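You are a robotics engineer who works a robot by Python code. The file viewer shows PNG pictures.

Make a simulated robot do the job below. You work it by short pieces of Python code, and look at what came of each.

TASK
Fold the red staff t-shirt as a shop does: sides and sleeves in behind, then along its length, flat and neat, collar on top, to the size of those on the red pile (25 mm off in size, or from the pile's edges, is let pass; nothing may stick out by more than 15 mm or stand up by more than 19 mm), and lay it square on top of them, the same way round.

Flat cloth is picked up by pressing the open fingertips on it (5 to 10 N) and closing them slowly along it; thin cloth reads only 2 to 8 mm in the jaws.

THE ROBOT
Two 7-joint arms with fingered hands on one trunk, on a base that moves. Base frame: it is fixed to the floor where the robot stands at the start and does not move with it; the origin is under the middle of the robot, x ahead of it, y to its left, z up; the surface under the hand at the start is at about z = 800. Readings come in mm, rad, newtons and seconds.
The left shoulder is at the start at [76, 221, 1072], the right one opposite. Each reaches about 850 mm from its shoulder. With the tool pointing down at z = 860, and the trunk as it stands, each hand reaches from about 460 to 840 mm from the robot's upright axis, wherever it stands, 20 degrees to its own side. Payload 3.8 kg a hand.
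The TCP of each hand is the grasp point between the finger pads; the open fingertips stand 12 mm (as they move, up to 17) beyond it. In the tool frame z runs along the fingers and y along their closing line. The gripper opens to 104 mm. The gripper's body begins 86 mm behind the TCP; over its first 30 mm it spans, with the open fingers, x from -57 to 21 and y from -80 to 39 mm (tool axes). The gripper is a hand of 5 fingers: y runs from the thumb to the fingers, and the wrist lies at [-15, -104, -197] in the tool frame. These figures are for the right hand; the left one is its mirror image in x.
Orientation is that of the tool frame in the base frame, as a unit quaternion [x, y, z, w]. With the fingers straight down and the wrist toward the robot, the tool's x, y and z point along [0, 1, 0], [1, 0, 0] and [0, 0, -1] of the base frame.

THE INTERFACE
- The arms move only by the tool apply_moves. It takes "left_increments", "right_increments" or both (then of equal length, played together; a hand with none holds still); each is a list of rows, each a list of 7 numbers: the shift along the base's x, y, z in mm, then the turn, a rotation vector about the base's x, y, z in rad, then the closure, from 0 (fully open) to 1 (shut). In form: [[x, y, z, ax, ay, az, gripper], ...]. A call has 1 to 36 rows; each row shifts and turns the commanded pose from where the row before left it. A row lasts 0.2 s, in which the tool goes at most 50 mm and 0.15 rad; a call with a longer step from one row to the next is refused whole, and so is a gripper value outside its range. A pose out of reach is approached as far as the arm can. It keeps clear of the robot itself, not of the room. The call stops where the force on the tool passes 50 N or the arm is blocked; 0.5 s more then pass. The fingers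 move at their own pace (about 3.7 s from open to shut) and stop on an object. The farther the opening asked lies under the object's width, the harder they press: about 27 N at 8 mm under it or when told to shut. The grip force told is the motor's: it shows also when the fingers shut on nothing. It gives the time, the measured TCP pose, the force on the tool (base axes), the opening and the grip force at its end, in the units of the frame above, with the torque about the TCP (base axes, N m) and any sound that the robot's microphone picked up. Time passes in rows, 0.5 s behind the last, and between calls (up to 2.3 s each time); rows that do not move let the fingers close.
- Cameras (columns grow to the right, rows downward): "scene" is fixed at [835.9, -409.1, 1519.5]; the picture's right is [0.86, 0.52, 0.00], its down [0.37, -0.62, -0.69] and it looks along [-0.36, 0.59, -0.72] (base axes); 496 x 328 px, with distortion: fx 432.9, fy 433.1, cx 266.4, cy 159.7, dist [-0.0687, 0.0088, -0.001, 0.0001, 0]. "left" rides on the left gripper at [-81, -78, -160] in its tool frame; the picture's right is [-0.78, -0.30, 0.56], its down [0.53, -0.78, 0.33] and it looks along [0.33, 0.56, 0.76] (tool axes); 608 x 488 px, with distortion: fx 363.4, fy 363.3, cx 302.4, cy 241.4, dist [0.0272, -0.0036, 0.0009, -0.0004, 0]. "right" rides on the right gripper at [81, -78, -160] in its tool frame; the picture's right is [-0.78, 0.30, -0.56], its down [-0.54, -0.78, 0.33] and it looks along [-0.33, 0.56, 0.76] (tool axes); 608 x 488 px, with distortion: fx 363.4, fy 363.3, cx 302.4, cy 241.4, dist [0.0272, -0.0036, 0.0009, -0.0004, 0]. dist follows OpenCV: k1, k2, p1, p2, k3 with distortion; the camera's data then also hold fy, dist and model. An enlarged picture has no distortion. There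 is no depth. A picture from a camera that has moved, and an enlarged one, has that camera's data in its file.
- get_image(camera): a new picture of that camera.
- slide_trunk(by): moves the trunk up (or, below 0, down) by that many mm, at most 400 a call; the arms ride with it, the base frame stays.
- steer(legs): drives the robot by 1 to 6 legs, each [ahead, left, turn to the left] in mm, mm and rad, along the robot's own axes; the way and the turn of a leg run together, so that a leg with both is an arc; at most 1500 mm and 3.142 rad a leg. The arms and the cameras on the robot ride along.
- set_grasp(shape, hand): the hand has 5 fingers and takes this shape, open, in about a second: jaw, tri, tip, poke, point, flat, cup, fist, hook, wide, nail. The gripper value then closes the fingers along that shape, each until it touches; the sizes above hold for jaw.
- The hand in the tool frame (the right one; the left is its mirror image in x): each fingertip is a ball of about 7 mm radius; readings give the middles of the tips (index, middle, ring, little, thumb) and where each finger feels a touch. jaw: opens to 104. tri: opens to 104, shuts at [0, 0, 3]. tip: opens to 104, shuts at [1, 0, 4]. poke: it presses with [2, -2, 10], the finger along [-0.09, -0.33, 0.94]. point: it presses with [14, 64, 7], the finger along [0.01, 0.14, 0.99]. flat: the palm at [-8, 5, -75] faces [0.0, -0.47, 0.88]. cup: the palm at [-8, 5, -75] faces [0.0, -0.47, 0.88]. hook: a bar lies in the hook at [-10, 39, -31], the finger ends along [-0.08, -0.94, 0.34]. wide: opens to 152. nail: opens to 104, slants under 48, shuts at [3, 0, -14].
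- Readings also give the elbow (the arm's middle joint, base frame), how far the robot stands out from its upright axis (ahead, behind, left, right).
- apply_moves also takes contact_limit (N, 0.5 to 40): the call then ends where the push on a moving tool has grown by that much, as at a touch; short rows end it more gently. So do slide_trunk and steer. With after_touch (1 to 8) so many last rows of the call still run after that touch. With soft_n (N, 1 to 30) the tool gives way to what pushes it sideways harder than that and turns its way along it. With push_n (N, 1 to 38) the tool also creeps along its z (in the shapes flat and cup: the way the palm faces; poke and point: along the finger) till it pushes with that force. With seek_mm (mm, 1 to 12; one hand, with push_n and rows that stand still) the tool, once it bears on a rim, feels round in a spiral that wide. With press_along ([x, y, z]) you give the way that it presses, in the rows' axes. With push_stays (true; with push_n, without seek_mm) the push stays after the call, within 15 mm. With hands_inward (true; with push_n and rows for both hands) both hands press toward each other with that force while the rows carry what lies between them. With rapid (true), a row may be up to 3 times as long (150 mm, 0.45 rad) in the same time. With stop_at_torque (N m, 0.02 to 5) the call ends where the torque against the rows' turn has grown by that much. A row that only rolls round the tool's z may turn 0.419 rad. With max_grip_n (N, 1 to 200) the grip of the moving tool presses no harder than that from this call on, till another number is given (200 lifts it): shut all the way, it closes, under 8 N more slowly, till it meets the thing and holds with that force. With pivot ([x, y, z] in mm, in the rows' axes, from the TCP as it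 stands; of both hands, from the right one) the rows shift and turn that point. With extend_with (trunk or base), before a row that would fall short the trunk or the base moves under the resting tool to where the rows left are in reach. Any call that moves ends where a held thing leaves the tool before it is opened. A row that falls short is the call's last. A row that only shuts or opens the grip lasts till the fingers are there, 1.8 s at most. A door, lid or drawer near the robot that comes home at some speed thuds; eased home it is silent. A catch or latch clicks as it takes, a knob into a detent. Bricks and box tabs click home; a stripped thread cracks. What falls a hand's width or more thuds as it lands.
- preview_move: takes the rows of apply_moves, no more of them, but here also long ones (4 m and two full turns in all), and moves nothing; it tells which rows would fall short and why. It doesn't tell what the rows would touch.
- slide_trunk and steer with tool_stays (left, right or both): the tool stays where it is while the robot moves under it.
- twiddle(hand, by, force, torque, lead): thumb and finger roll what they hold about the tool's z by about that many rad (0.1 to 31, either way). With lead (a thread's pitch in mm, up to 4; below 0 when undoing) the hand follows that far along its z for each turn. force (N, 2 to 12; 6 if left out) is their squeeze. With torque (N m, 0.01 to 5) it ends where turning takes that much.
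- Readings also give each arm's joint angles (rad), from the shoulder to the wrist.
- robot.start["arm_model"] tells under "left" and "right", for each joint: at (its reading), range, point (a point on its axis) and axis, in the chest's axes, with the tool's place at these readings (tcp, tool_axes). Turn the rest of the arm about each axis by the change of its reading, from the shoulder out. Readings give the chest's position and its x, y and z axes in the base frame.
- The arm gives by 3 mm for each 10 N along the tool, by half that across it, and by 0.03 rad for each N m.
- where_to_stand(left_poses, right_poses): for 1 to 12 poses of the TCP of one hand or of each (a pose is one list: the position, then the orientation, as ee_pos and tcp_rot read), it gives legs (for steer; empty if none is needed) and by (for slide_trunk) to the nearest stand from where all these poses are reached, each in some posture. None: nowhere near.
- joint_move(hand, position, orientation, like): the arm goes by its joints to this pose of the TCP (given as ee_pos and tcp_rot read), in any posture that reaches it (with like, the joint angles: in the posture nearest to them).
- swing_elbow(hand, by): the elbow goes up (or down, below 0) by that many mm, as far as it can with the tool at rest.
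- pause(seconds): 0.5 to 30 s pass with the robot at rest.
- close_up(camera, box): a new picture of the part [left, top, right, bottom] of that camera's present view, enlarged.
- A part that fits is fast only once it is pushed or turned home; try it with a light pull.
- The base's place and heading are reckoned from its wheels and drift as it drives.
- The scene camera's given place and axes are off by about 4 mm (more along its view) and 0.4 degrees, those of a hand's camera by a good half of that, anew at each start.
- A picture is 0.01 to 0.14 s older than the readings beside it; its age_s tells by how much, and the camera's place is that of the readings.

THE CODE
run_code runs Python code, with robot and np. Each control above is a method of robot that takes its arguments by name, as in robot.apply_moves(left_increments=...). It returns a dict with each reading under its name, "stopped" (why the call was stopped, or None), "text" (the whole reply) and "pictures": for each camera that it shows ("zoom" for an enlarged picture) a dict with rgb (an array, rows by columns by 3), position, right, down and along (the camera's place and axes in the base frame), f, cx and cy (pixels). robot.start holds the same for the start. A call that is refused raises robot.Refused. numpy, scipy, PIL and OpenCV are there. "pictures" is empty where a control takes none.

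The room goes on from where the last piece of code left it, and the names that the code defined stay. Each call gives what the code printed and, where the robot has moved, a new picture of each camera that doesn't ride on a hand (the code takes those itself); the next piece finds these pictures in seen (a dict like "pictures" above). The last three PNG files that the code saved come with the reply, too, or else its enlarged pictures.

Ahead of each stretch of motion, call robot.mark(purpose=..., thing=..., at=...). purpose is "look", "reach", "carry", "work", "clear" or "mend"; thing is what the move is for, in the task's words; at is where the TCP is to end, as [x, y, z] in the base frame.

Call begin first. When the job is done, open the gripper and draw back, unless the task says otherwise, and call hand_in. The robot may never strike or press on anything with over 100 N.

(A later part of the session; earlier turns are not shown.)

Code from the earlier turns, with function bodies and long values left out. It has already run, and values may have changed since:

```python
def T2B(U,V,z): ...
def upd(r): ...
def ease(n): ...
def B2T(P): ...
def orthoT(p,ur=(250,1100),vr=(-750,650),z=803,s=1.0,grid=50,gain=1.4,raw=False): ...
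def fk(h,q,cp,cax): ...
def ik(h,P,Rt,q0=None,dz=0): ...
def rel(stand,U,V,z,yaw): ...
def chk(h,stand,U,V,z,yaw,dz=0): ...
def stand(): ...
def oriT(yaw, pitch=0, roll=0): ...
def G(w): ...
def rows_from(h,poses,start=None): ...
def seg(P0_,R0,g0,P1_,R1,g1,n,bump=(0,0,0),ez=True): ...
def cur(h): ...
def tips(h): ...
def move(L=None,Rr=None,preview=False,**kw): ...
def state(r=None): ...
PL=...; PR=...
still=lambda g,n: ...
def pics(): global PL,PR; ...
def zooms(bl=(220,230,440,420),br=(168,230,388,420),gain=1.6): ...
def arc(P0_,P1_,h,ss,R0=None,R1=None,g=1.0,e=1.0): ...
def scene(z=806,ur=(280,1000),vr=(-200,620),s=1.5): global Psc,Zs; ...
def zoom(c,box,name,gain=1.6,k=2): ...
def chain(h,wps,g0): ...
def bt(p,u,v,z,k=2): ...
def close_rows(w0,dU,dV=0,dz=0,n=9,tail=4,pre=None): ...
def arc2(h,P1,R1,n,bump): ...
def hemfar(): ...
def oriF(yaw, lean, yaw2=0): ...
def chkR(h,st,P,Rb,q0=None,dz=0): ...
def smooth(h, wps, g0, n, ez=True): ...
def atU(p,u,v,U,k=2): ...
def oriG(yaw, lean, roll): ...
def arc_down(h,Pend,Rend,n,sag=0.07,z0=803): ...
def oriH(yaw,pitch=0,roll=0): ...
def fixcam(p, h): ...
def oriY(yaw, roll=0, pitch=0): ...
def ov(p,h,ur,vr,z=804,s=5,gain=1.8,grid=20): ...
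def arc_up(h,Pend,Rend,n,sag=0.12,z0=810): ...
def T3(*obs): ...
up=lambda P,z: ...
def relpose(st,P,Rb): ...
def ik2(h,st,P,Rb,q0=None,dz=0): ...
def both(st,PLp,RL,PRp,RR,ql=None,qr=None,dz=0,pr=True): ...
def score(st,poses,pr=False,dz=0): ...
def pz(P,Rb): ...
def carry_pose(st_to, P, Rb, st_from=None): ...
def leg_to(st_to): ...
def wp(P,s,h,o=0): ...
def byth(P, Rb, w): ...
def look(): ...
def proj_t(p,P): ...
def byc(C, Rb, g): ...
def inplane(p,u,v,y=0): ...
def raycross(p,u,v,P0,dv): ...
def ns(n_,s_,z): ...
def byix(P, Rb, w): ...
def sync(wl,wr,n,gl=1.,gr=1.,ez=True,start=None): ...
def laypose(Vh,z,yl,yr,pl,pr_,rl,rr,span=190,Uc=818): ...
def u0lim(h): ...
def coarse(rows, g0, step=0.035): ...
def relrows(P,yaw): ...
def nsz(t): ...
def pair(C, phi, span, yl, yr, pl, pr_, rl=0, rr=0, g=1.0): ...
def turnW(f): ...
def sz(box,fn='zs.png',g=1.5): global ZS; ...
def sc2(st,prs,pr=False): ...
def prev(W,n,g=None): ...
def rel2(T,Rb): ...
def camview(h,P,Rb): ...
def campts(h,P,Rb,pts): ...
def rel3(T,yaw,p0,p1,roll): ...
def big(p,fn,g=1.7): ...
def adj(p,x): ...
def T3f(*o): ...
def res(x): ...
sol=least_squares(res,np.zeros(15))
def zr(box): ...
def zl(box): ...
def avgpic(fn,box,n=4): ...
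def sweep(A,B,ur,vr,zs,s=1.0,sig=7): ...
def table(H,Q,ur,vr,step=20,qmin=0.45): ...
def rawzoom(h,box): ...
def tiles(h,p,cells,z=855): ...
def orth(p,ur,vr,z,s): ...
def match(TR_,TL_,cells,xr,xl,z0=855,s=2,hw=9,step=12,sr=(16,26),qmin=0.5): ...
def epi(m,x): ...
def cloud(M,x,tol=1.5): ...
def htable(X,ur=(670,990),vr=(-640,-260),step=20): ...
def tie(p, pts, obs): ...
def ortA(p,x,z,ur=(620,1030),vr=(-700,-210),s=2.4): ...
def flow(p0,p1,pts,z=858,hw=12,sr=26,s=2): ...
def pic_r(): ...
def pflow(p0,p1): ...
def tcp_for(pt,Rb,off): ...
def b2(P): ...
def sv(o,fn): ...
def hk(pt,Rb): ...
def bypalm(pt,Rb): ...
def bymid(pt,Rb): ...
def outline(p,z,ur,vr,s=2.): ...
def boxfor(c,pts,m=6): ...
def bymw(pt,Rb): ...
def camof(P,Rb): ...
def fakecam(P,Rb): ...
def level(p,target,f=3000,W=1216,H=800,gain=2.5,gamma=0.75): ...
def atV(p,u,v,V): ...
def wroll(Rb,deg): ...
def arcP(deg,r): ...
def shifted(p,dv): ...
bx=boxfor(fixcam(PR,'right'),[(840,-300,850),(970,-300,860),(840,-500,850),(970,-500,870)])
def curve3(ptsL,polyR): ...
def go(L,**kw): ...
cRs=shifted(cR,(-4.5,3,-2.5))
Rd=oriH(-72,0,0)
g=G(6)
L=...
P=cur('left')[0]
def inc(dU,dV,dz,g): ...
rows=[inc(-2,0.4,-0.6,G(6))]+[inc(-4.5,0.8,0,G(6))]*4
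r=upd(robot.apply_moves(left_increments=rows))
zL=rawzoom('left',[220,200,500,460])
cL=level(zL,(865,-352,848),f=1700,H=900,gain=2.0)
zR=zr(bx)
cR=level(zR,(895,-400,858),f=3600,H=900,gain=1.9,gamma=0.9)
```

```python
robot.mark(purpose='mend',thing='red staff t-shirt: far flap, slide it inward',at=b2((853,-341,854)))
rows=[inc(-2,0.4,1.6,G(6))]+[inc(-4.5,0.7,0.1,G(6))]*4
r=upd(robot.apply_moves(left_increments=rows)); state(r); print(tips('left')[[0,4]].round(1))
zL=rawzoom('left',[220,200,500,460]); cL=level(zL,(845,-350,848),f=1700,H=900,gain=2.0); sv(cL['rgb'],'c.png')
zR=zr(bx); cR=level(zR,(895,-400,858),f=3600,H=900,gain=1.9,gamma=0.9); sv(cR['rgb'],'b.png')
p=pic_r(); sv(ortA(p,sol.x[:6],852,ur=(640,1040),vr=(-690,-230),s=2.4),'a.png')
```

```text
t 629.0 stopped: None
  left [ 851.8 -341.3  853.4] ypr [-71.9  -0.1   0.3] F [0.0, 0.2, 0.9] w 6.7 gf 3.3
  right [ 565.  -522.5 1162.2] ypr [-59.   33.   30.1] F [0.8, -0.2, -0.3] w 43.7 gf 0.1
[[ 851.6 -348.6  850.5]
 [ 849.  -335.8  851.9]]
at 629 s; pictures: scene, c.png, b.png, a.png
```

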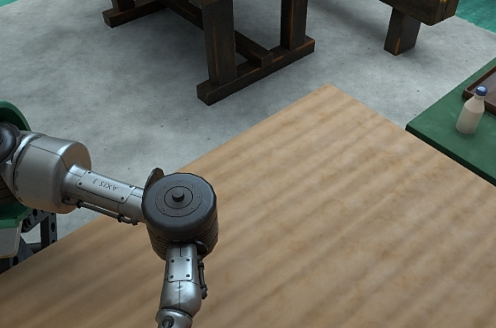

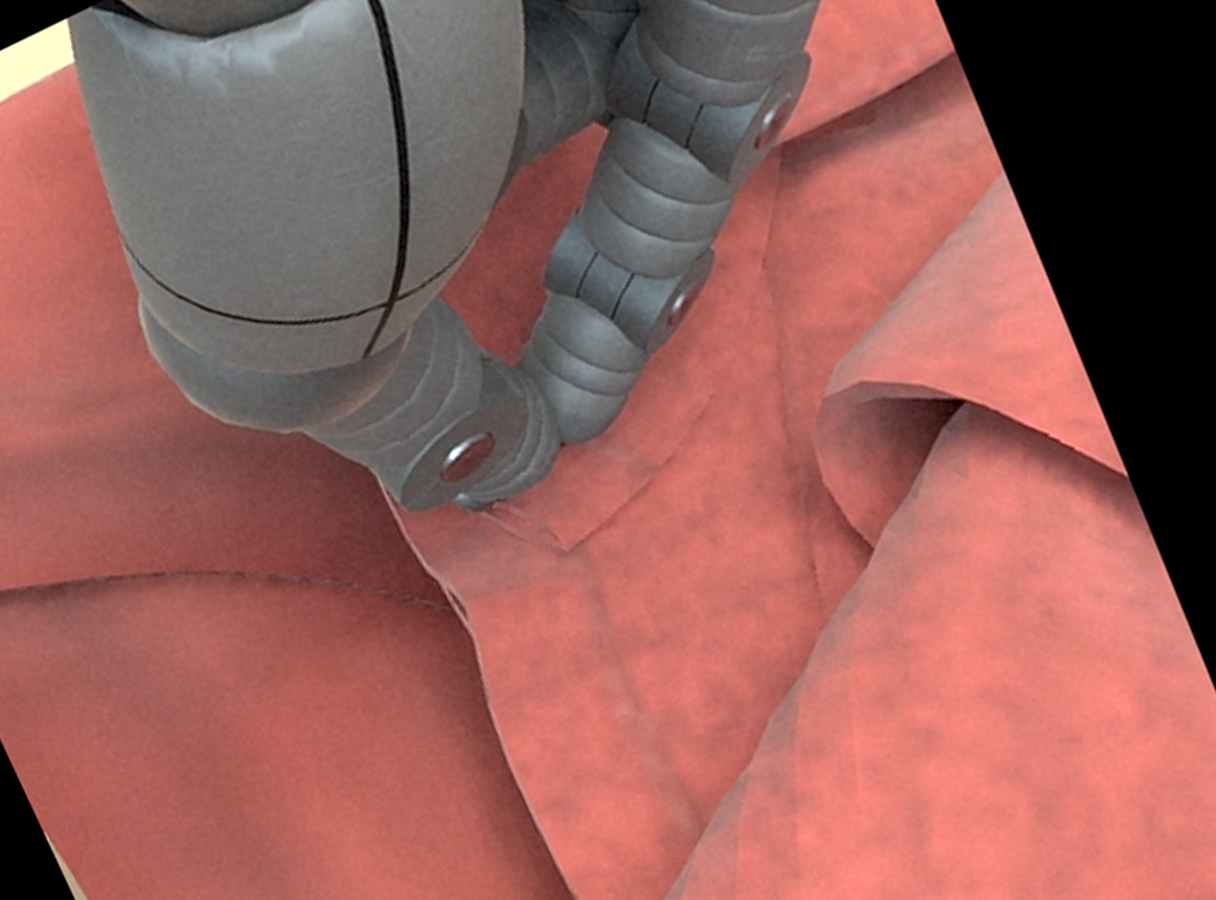

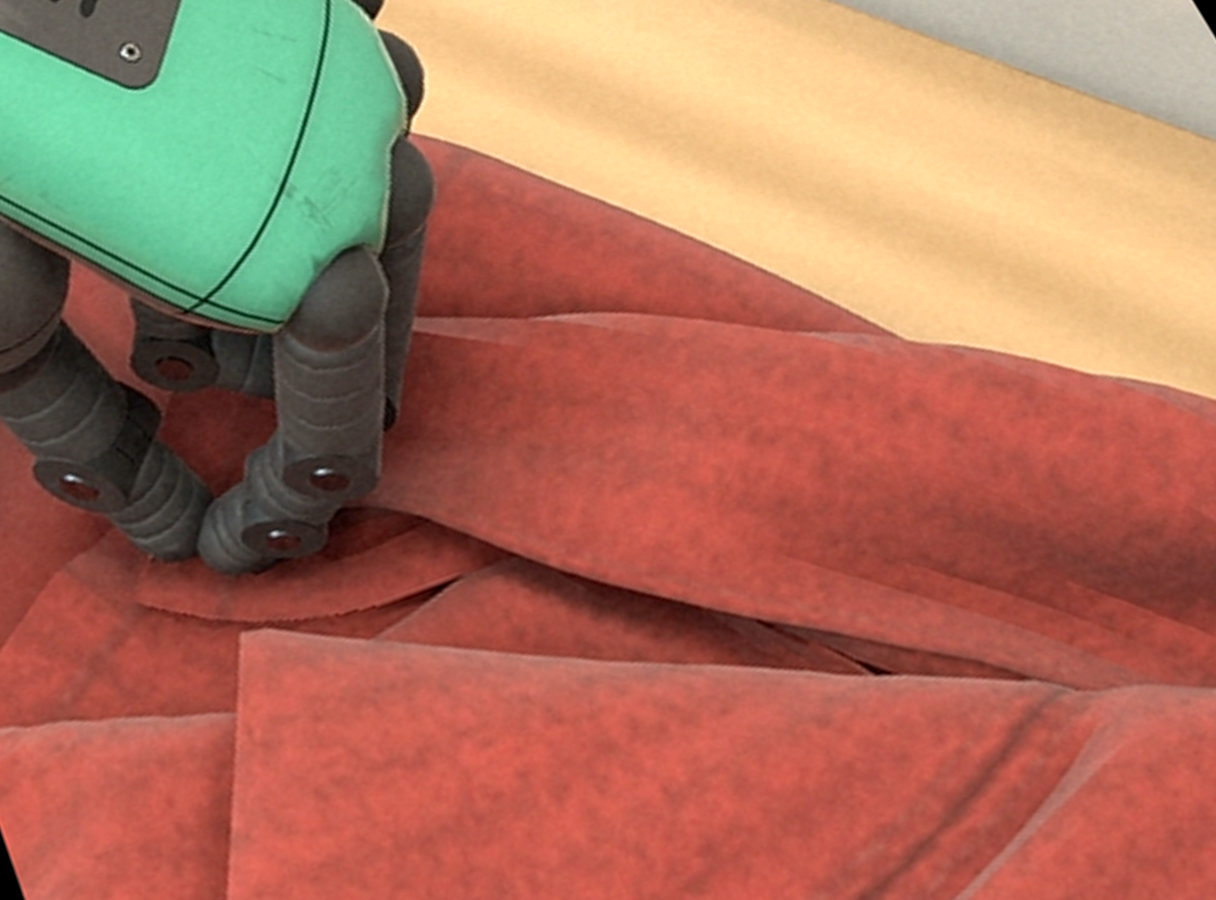

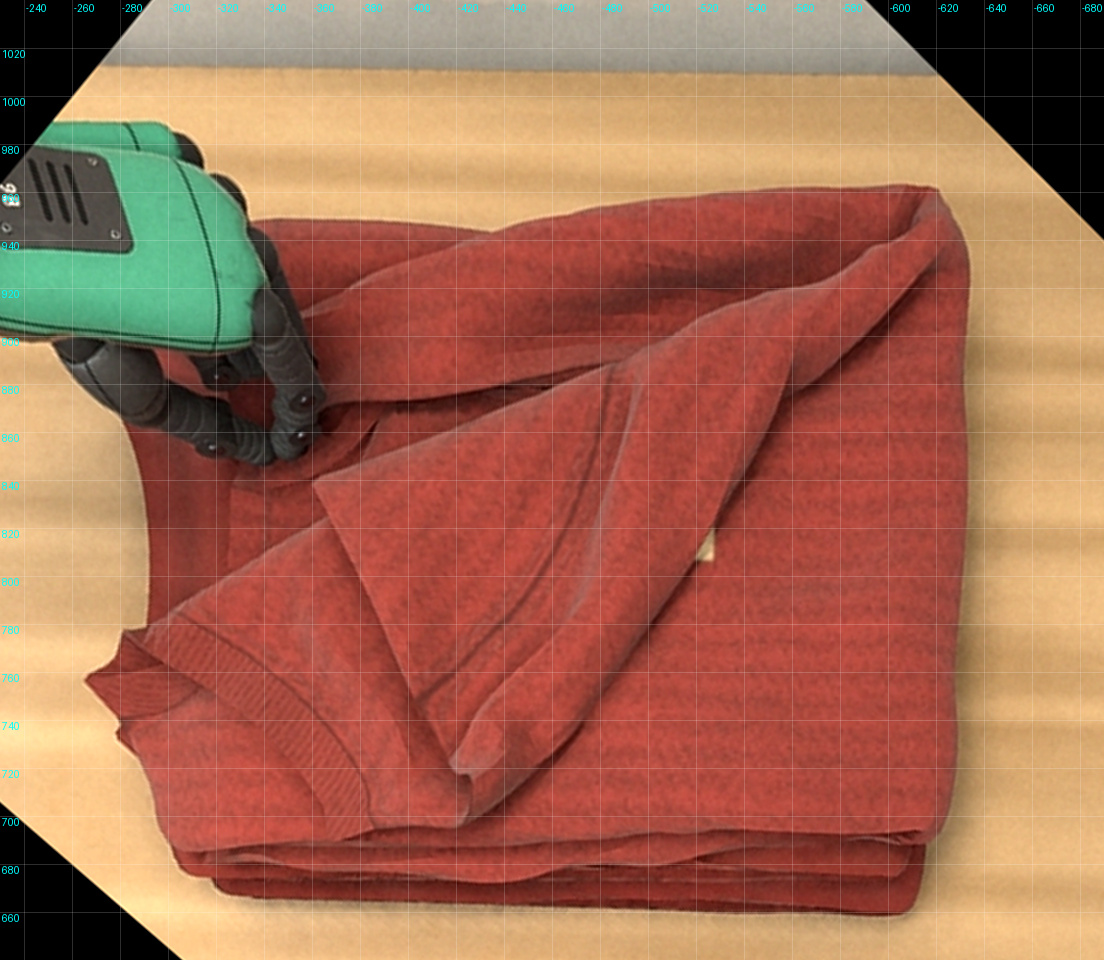

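```python
robot.mark(purpose='mend',thing='red staff t-shirt: middle of the far flap',at=b2((888,-395,925)))
g=G(16)
L=smooth('left',[((853,-341,875),Rd,G(12)),((866,-358,912),oriH(-76,0,0),g),((888,-395,925),oriH(-80,0,0),g)],G(6),10)
r=go(L)
pics(); big(PL,'a.png',1.9)
cells=[(850,920,-420,-340),(900,970,-420,-340),(850,920,-500,-420),(900,970,-500,-420),(880,970,-570,-500),(900,970,-630,-570)]
TR_=tiles('right',fixcam(PR,'right'),cells); TL_=tiles('left',fixcam(PL,'left'),cells)
M=match(TR_,TL_,cells,sol.x[:6],np.zeros(6),z0=860,hw=6,step=6,qmin=0.55,sr=(20,26))
xx=np.r_[sol.x[:6],np.zeros(6)]
X=cloud(M,xx,tol=1.5); print(len(M),len(X)); htable(X,ur=(840,980),vr=(-630,-330),step=10) if len(X) else None
zR=zr(bx); cR=level(zR,(895,-400,858),f=3600,H=900,gain=1.9,gamma=0.9); sv(cR['rgb'],'b.png')
```

```text
t 631.5 stopped: None
  left [ 888.2 -394.9  924.4] ypr [-80.1   0.2  -0.4] F [-0.4, 0.4, 1.0] w 15.8 gf 0.1
  right [ 565.  -522.6 1162. ] ypr [-59.   33.   30.1] F [1.3, -0.5, -0.1] w 43.7 gf 0.1
 tips [[890.2, -409.5, 920.4], [885.5, -379.0, 921.0]] elbow [ 635.  -82. 1073.] q [1.778, 0.949, -1.368, 1.133, 1.862, -1.21, -0.654]
489 261
     -340 -350 -360 -370 -380 -390 -400 -410 -420 -430 -440 -450 -460 -470 -480 -490 -500 -510 -520 -530 -540 -550 -560 -570 -580 -590 -600 -610 -620
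 970    .    .    .    .    .    .    .    .    .    .    .    .    .    .    .    .    .    .    .    .    .    .    .    .    .    .    .    .    .
 960    .    .    .    .    .    .    .    .    .    .    .    .    .    .    .    .    .    .    .    .    .    .    .    .    .    .    .    .    .
 950    .    .    .    .    .    .    .    .    .    .    .    .    .    .    .    .    .    .    .    .    .    .    .    .    .    .    .    .    .
 940    .    .    .    .    .    .    .    .    .    .    .    .    .    .    .    .    .    .    .    .    .    .    .    .    .    .    .  854    .
 930    .    .    .  860    .    .    .  840    .    .    .    .    .  836  882  882  882  881  880  880  879  878    .    .    .    .    .    .    .
 920  861  860    .  859  881    .    .  839    .    .    .    .    .  879  868  881  882  877  874  851  846  859    .  870  871    .    .  878    .
 910  859  859    .    .  867    .    .  874    .    .    .  875  874  875  864  855  853  877  853    .    .    .  871  870  870  874    .    .    .
 900  865  865  866  866  867  867  869  871  874  875  875  873  855  875  853  851  849    .    .    .    .    .    .    .    .  874    .    .    .
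 890  862  861  861  861  864  866  868  870  872  870  864  860  857  856    .    .    .    .    .    .  881  883  881    .    .    .    .    .    .
 880  857  855  855  859  863  866  867  868  869  868  864  861    .    .    .    .    .    .  882  881  881    .    .    .    .    .    .    .    .
 870  853  852  853  854  853  866  860  866    .  853    .    .    .    .    .    .    .  883  882  881  880    .    .    .    .    .    .    .    .
 860  853  852  852  853  853  853  853    .    .  882  882    .    .  876  876  875    .    .    .    .    .    .    .    .    .    .    .    .    .
 850    .    .    .    .    .    .    .    .    .    .  876  876  876  875    .    .    .    .    .    .    .    .    .    .    .    .    .    .    .
median 866.7 pct [851.2 858.  875.  881.3 882.6]
at 631 s; pictures: scene, h.png, a.png, b.png
```

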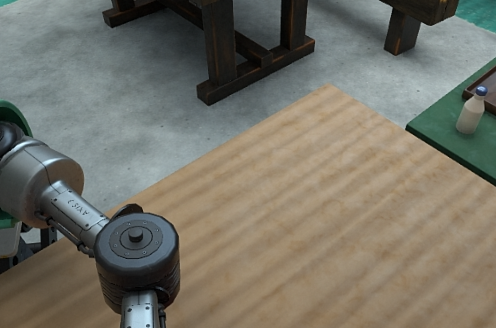

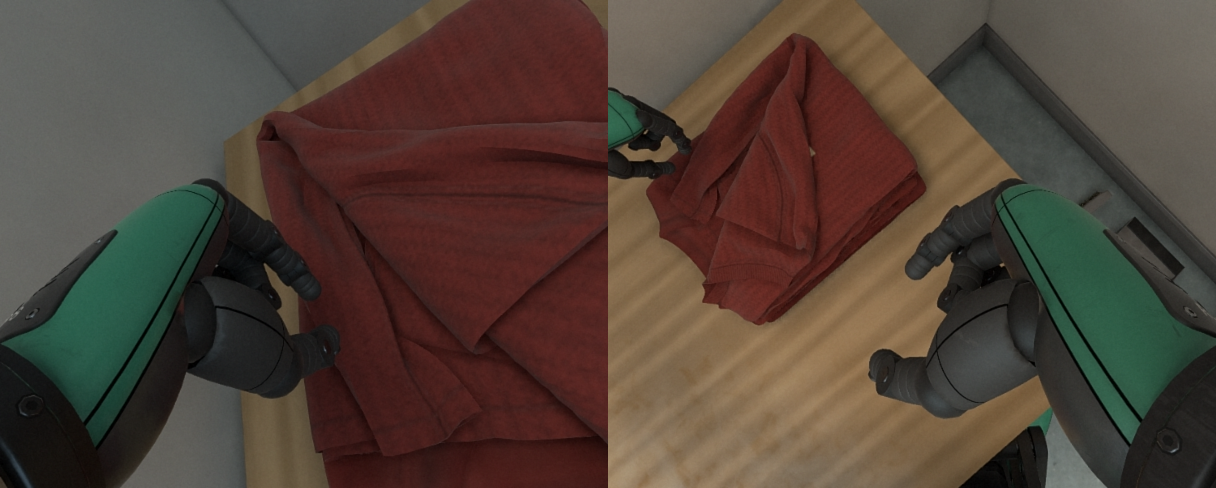

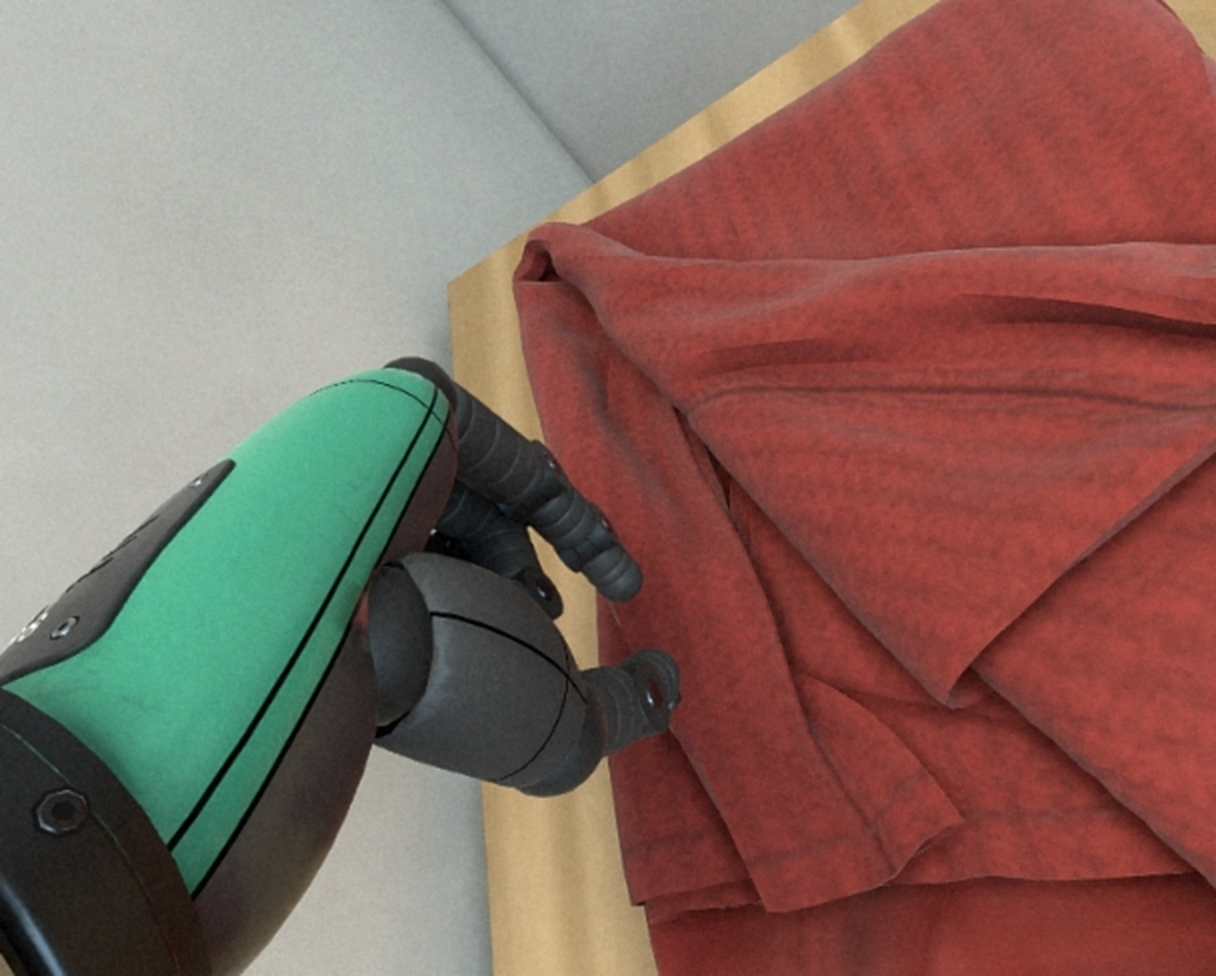

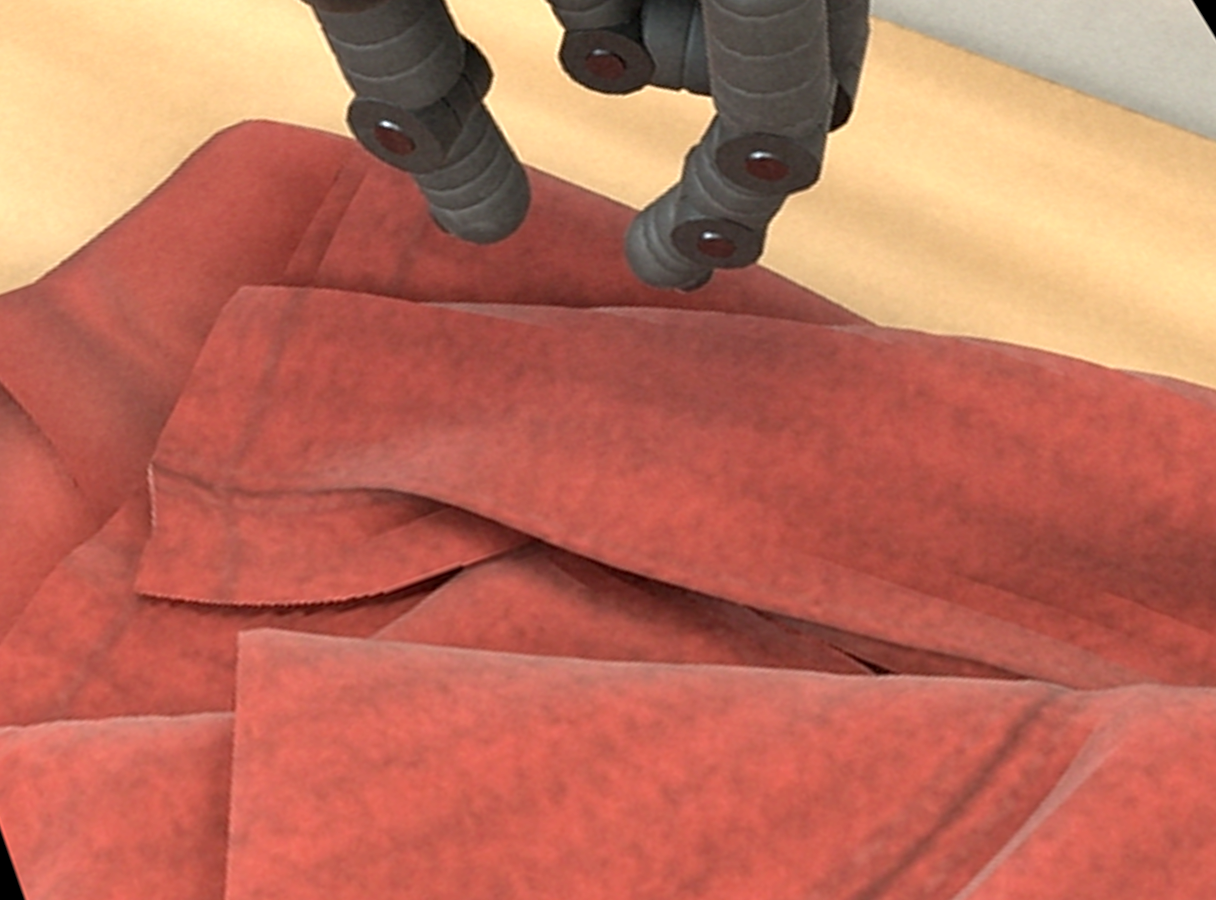

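```python
robot.mark(purpose='mend',thing='red staff t-shirt: ridge of the far flap, sweep it inward',at=b2((906,-480,872)))
g=G(40)
w=[((930,-455,918),oriH(-82,0,0),g),((949,-481,895),oriH(-82,0,0),g),((949,-482,873),oriH(-82,0,0),g)]
L=smooth('left',w,G(16),12)
L2=smooth((np.array(w[-1][0],float),w[-1][1]),[((906,-480,871),oriH(-76,0,0),g)],g,8)
r=go(L+L2)
pics(); big(PL,'a.png',1.9)
bx2=boxfor(fixcam(PR,'right'),[(840,-310,850),(975,-310,860),(840,-600,850),(975,-600,870)])
zR=zr(bx2); cR=level(zR,(900,-450,858),f=2700,H=900,gain=1.9,gamma=0.9); sv(cR['rgb'],'b.png')
```

```text
NOT RUN: left hand would fall short: row 8, 9 (row 8: the arm is stretched; short by 9.0 mm and 0.0 rad; another posture of the arm reaches the last pose; with extend_with the robot looks for a place from which the rows are in reach)
left fingertips at the last pose, as now bent (base frame): [[719.0, -744.0, 868.0], [729.0, -725.0, 919.0], [746.0, -723.0, 927.0], [757.0, -723.0, 934.0], [722.0, -713.0, 86
at 631 s; pictures: scene, h.png, a.png, b.png
```

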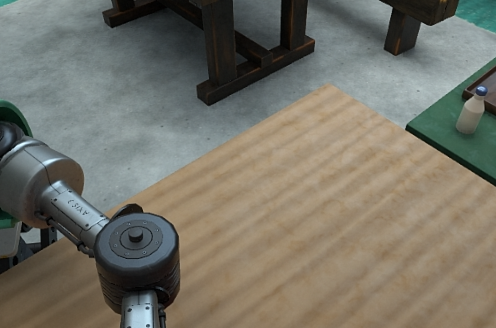

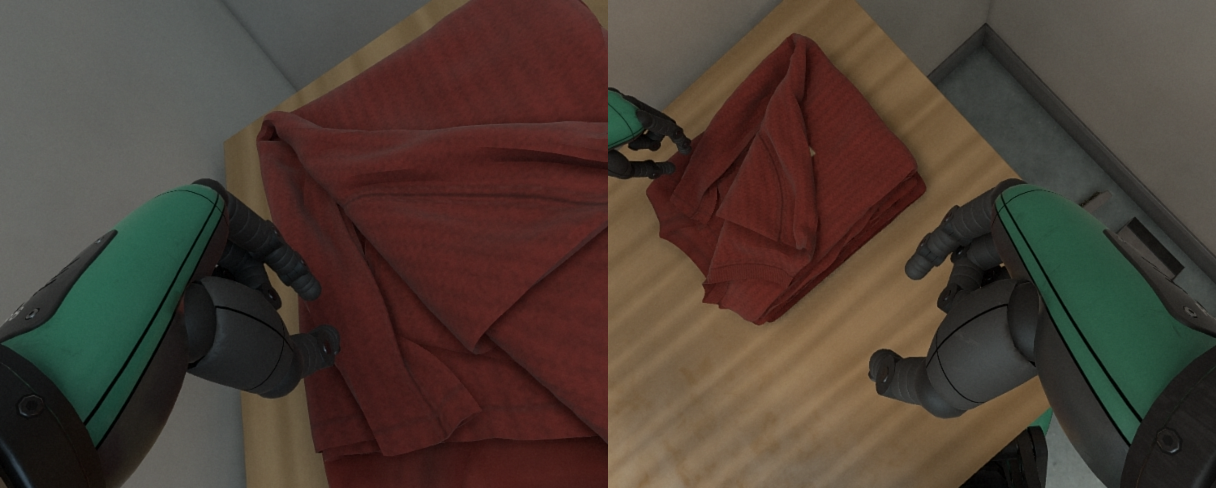

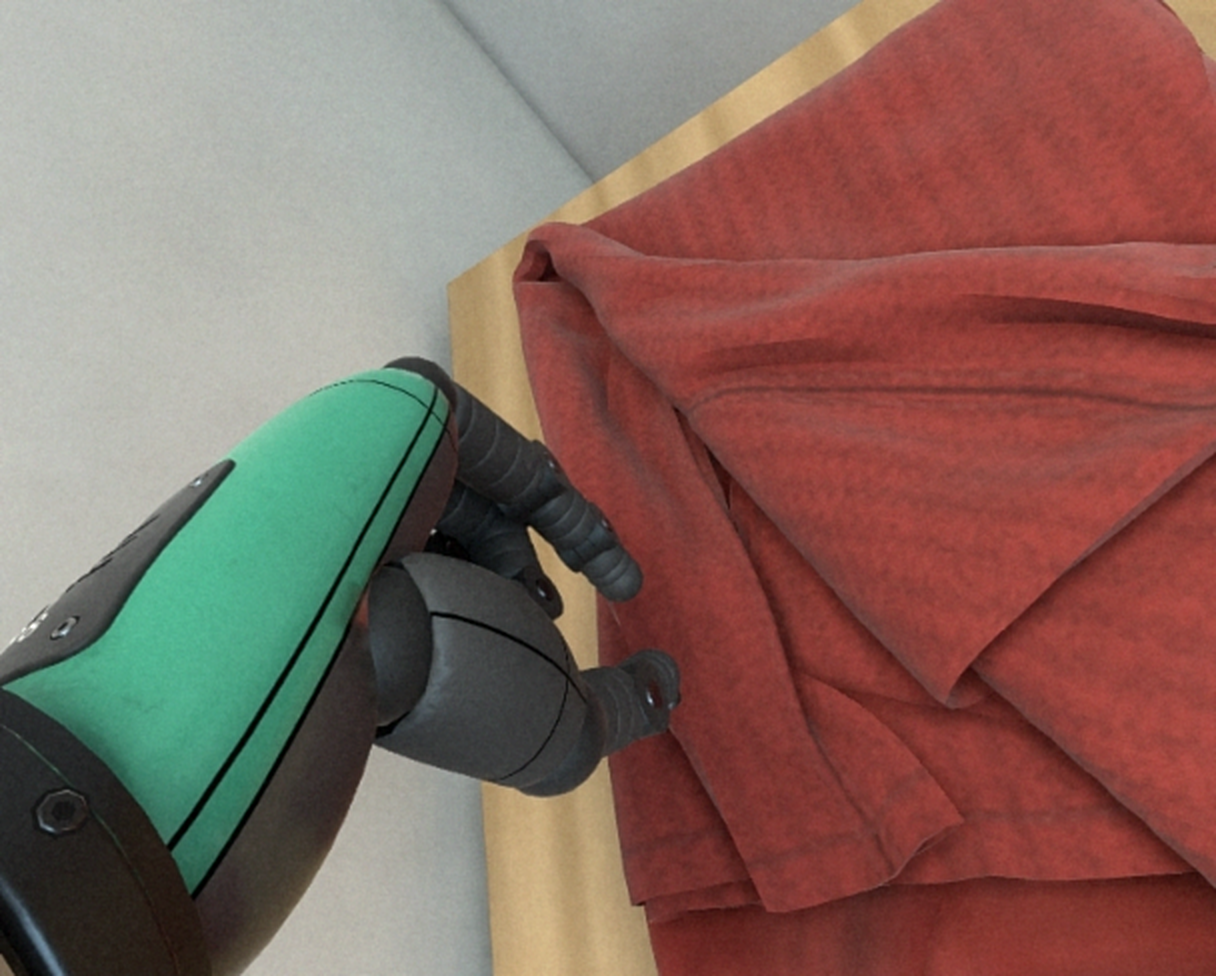

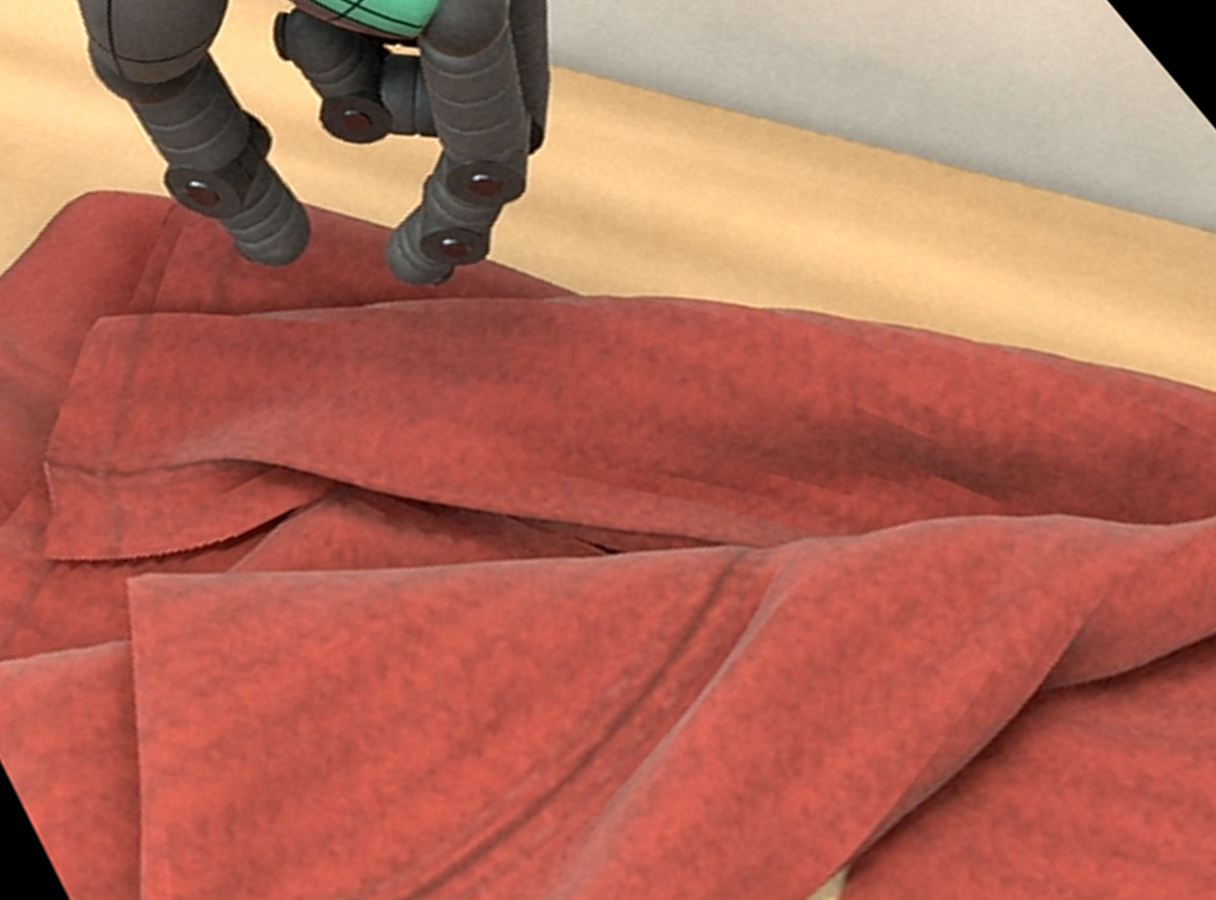

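```python
for rl in (12,-12): print(rl,B2T(oriH(-82,3,rl).apply([15,-104,-197])).round())
rl=12 if B2T(oriH(-82,3,12).apply([15,-104,-197]))[0]<B2T(oriH(-82,3,-12).apply([15,-104,-197]))[0] else -12
g=G(40)
w=[((930,-455,914),oriH(-82,3,rl),g),((949,-481,893),oriH(-82,3,rl),g),((949,-482,873),oriH(-82,2,rl),g)]
L=smooth('left',w,G(16),12)
L2=smooth((np.array(w[-1][0],float),w[-1][1]),[((906,-480,871),oriH(-76,2,rl*0.5),g)],g,8)
r=go(L+L2)
if r:
    pics(); big(PL,'a.png',1.9)
    zR=zr(bx2); cR=level(zR,(900,-450,858),f=2700,H=900,gain=1.9,gamma=0.9); sv(cR['rgb'],'b.png')
```

```text
12 [-42. 109. 190.]
-12 [ 39. 120. 184.]
t 635.8 stopped: None
  left [ 906.1 -479.5  871.8] ypr [-76.1  -2.3   6.2] F [-0.1, 0.1, 0.8] w 39.2 gf 0.1
  right [ 564.9 -522.6 1162.2] ypr [-59.   33.   30.1] F [1.4, -0.3, -0.2] w 43.7 gf 0.0
 tips [[912.7, -505.6, 869.2], [899.8, -452.3, 867.9]] elbow [ 643. -136. 1055.] q [1.714, 0.764, -1.422, 1.051, 1.709, -0.955, -0.545]
at 636 s; pictures: scene, h.png, a.png, b.png
```

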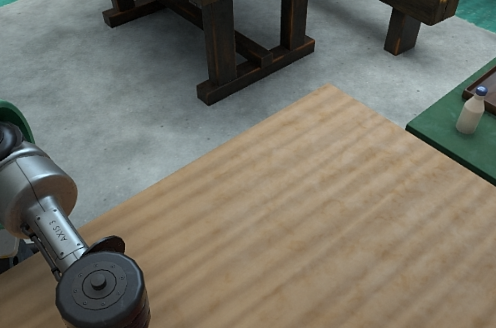

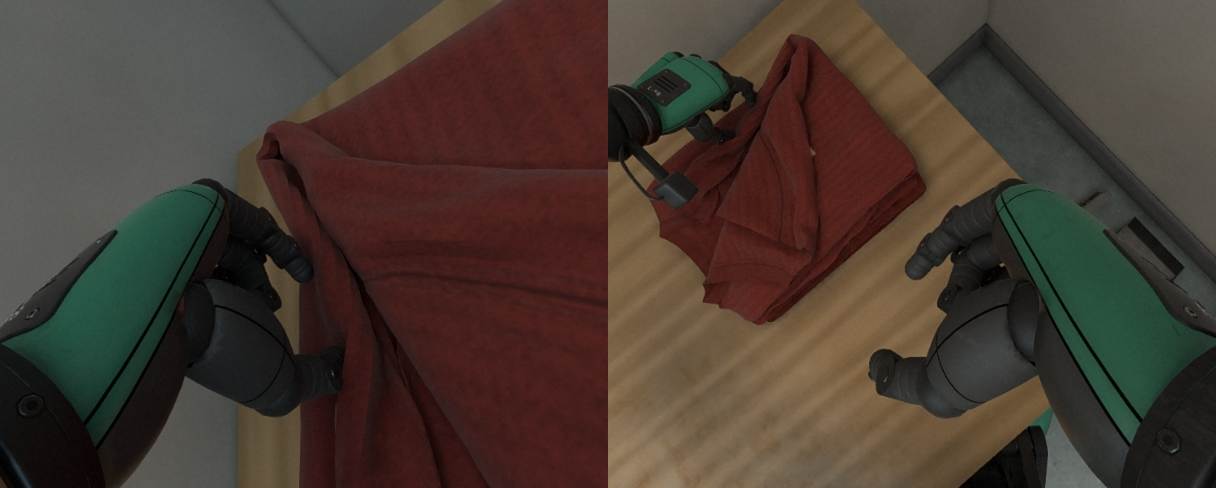

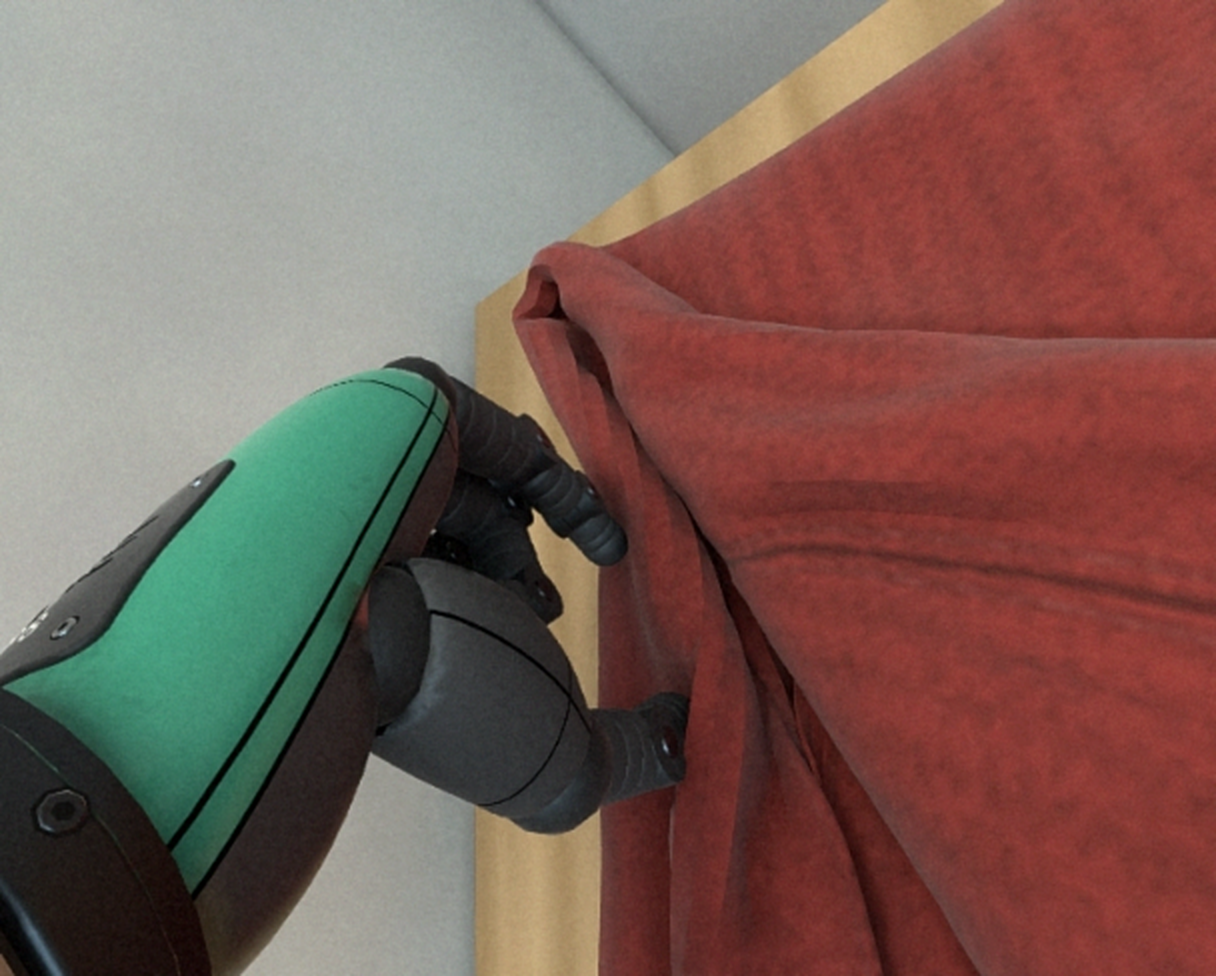

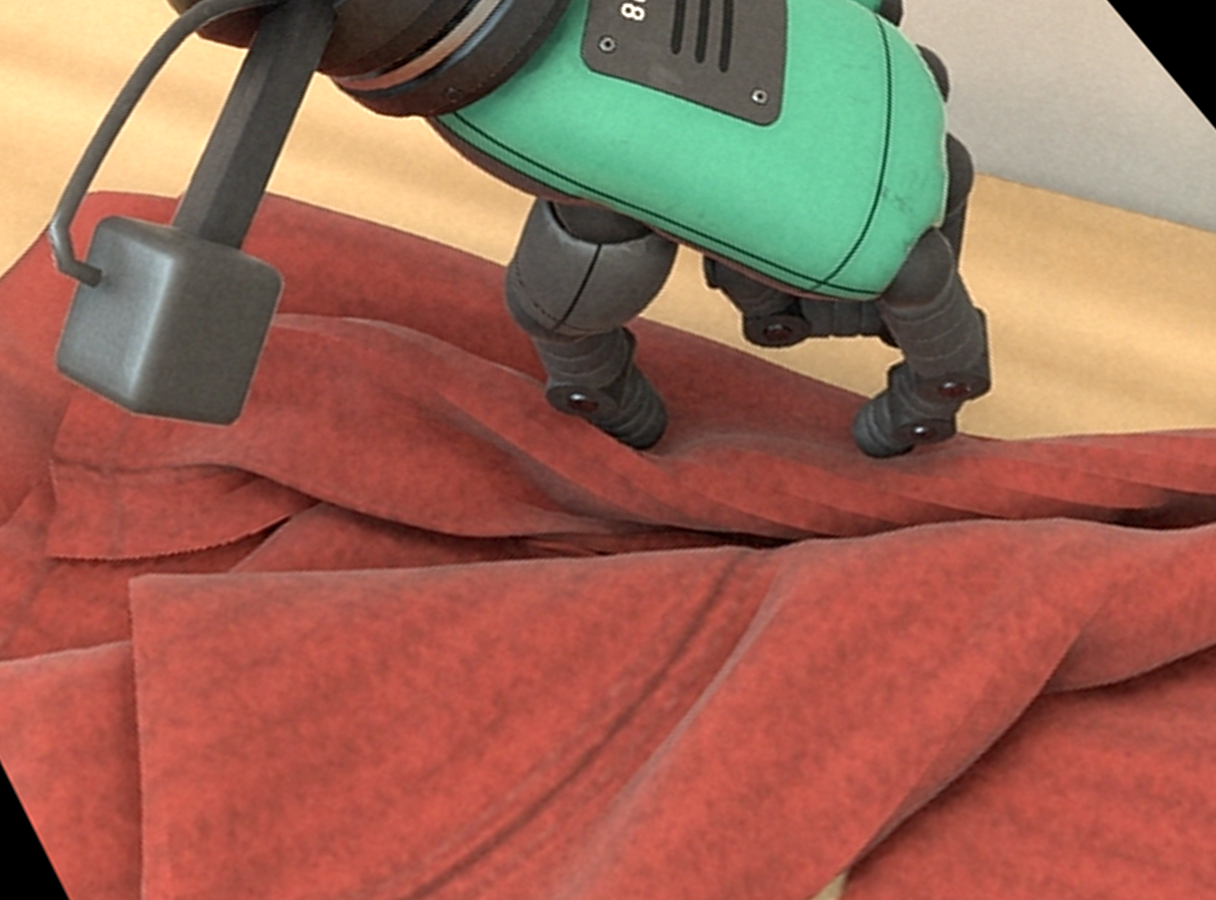

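```python
g=G(56)
for yawf,rl in [(-6,0),(-6,10),(-6,-10),(-15,0)]:
    w=[((910,-476,900),oriH(-76,2,5),G(42)),((905,-410,915),oriH(-42,0,rl*0.5),G(50)),((897,-347,898),oriH(yawf,0,rl),g)]
    L=smooth('left',w,G(40),17)
    ext=[((897,-345,z),oriH(yawf,0,rl),g) for z in (875,852)]+[((878,-340,852),oriH(yawf-3,0,rl),G(95))]
    print(yawf,rl,move(L+ext,preview=True)[:200])
```

```text
-6 0 every row is in reach
-6 10 every row is in reach
-6 -10 every row is in reach
-15 0 every row is in reach
at 636 s; pictures: scene
```

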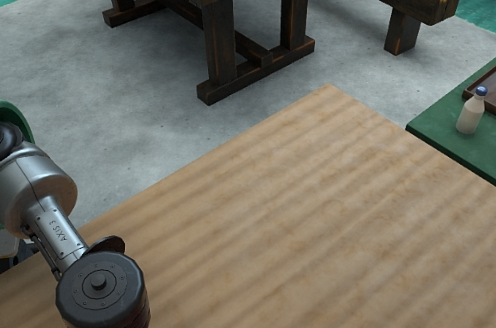

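```python
robot.mark(purpose='mend',thing='red staff t-shirt: hem end of the far flap',at=b2((897,-347,898)))
g=G(56)
w=[((910,-476,900),oriH(-76,2,5),G(42)),((905,-410,915),oriH(-42,0,0),G(50)),((897,-347,898),oriH(-6,0,0),g)]
L=smooth('left',w,G(40),17)
r=go(L)
if r:
    pics(); big(PL,'a.png',1.9)
    zR=zr(bx2); cR=level(zR,(900,-450,858),f=2700,H=900,gain=1.9,gamma=0.9); sv(cR['rgb'],'b.png')
    pl=fixcam(PL,'left'); b=boxfor(pl,[(830,-310,850),(965,-310,850),(830,-420,850),(965,-420,860)]); b=[max(b[0],0),max(b[1],0),min(b[2],608),min(b[3],488)]
    zL=rawzoom('left',b); sv(orthoT(zL,ur=(800,980),vr=(-480,-290),z=853,s=5,grid=10,gain=2.0),'c.png')
```

```text
t 639.6 stopped: None
  left [ 897.9 -347.2  898.2] ypr [-5.9  0.1 -0.2] F [-0.3, 0.0, 0.6] w 54.7 gf 0.1
  right [ 565.  -522.5 1162.1] ypr [-59.   33.   30.1] F [1.0, -0.7, 0.3] w 43.7 gf 0.1
 tips [[932.5, -351.0, 894.1], [862.8, -343.1, 895.4]] elbow [ 622.  -41. 1085.] q [1.901, 1.098, -1.627, 1.593, 1.058, -1.265, 1.086]
at 640 s; pictures: scene, a.png, b.png, c.png
```

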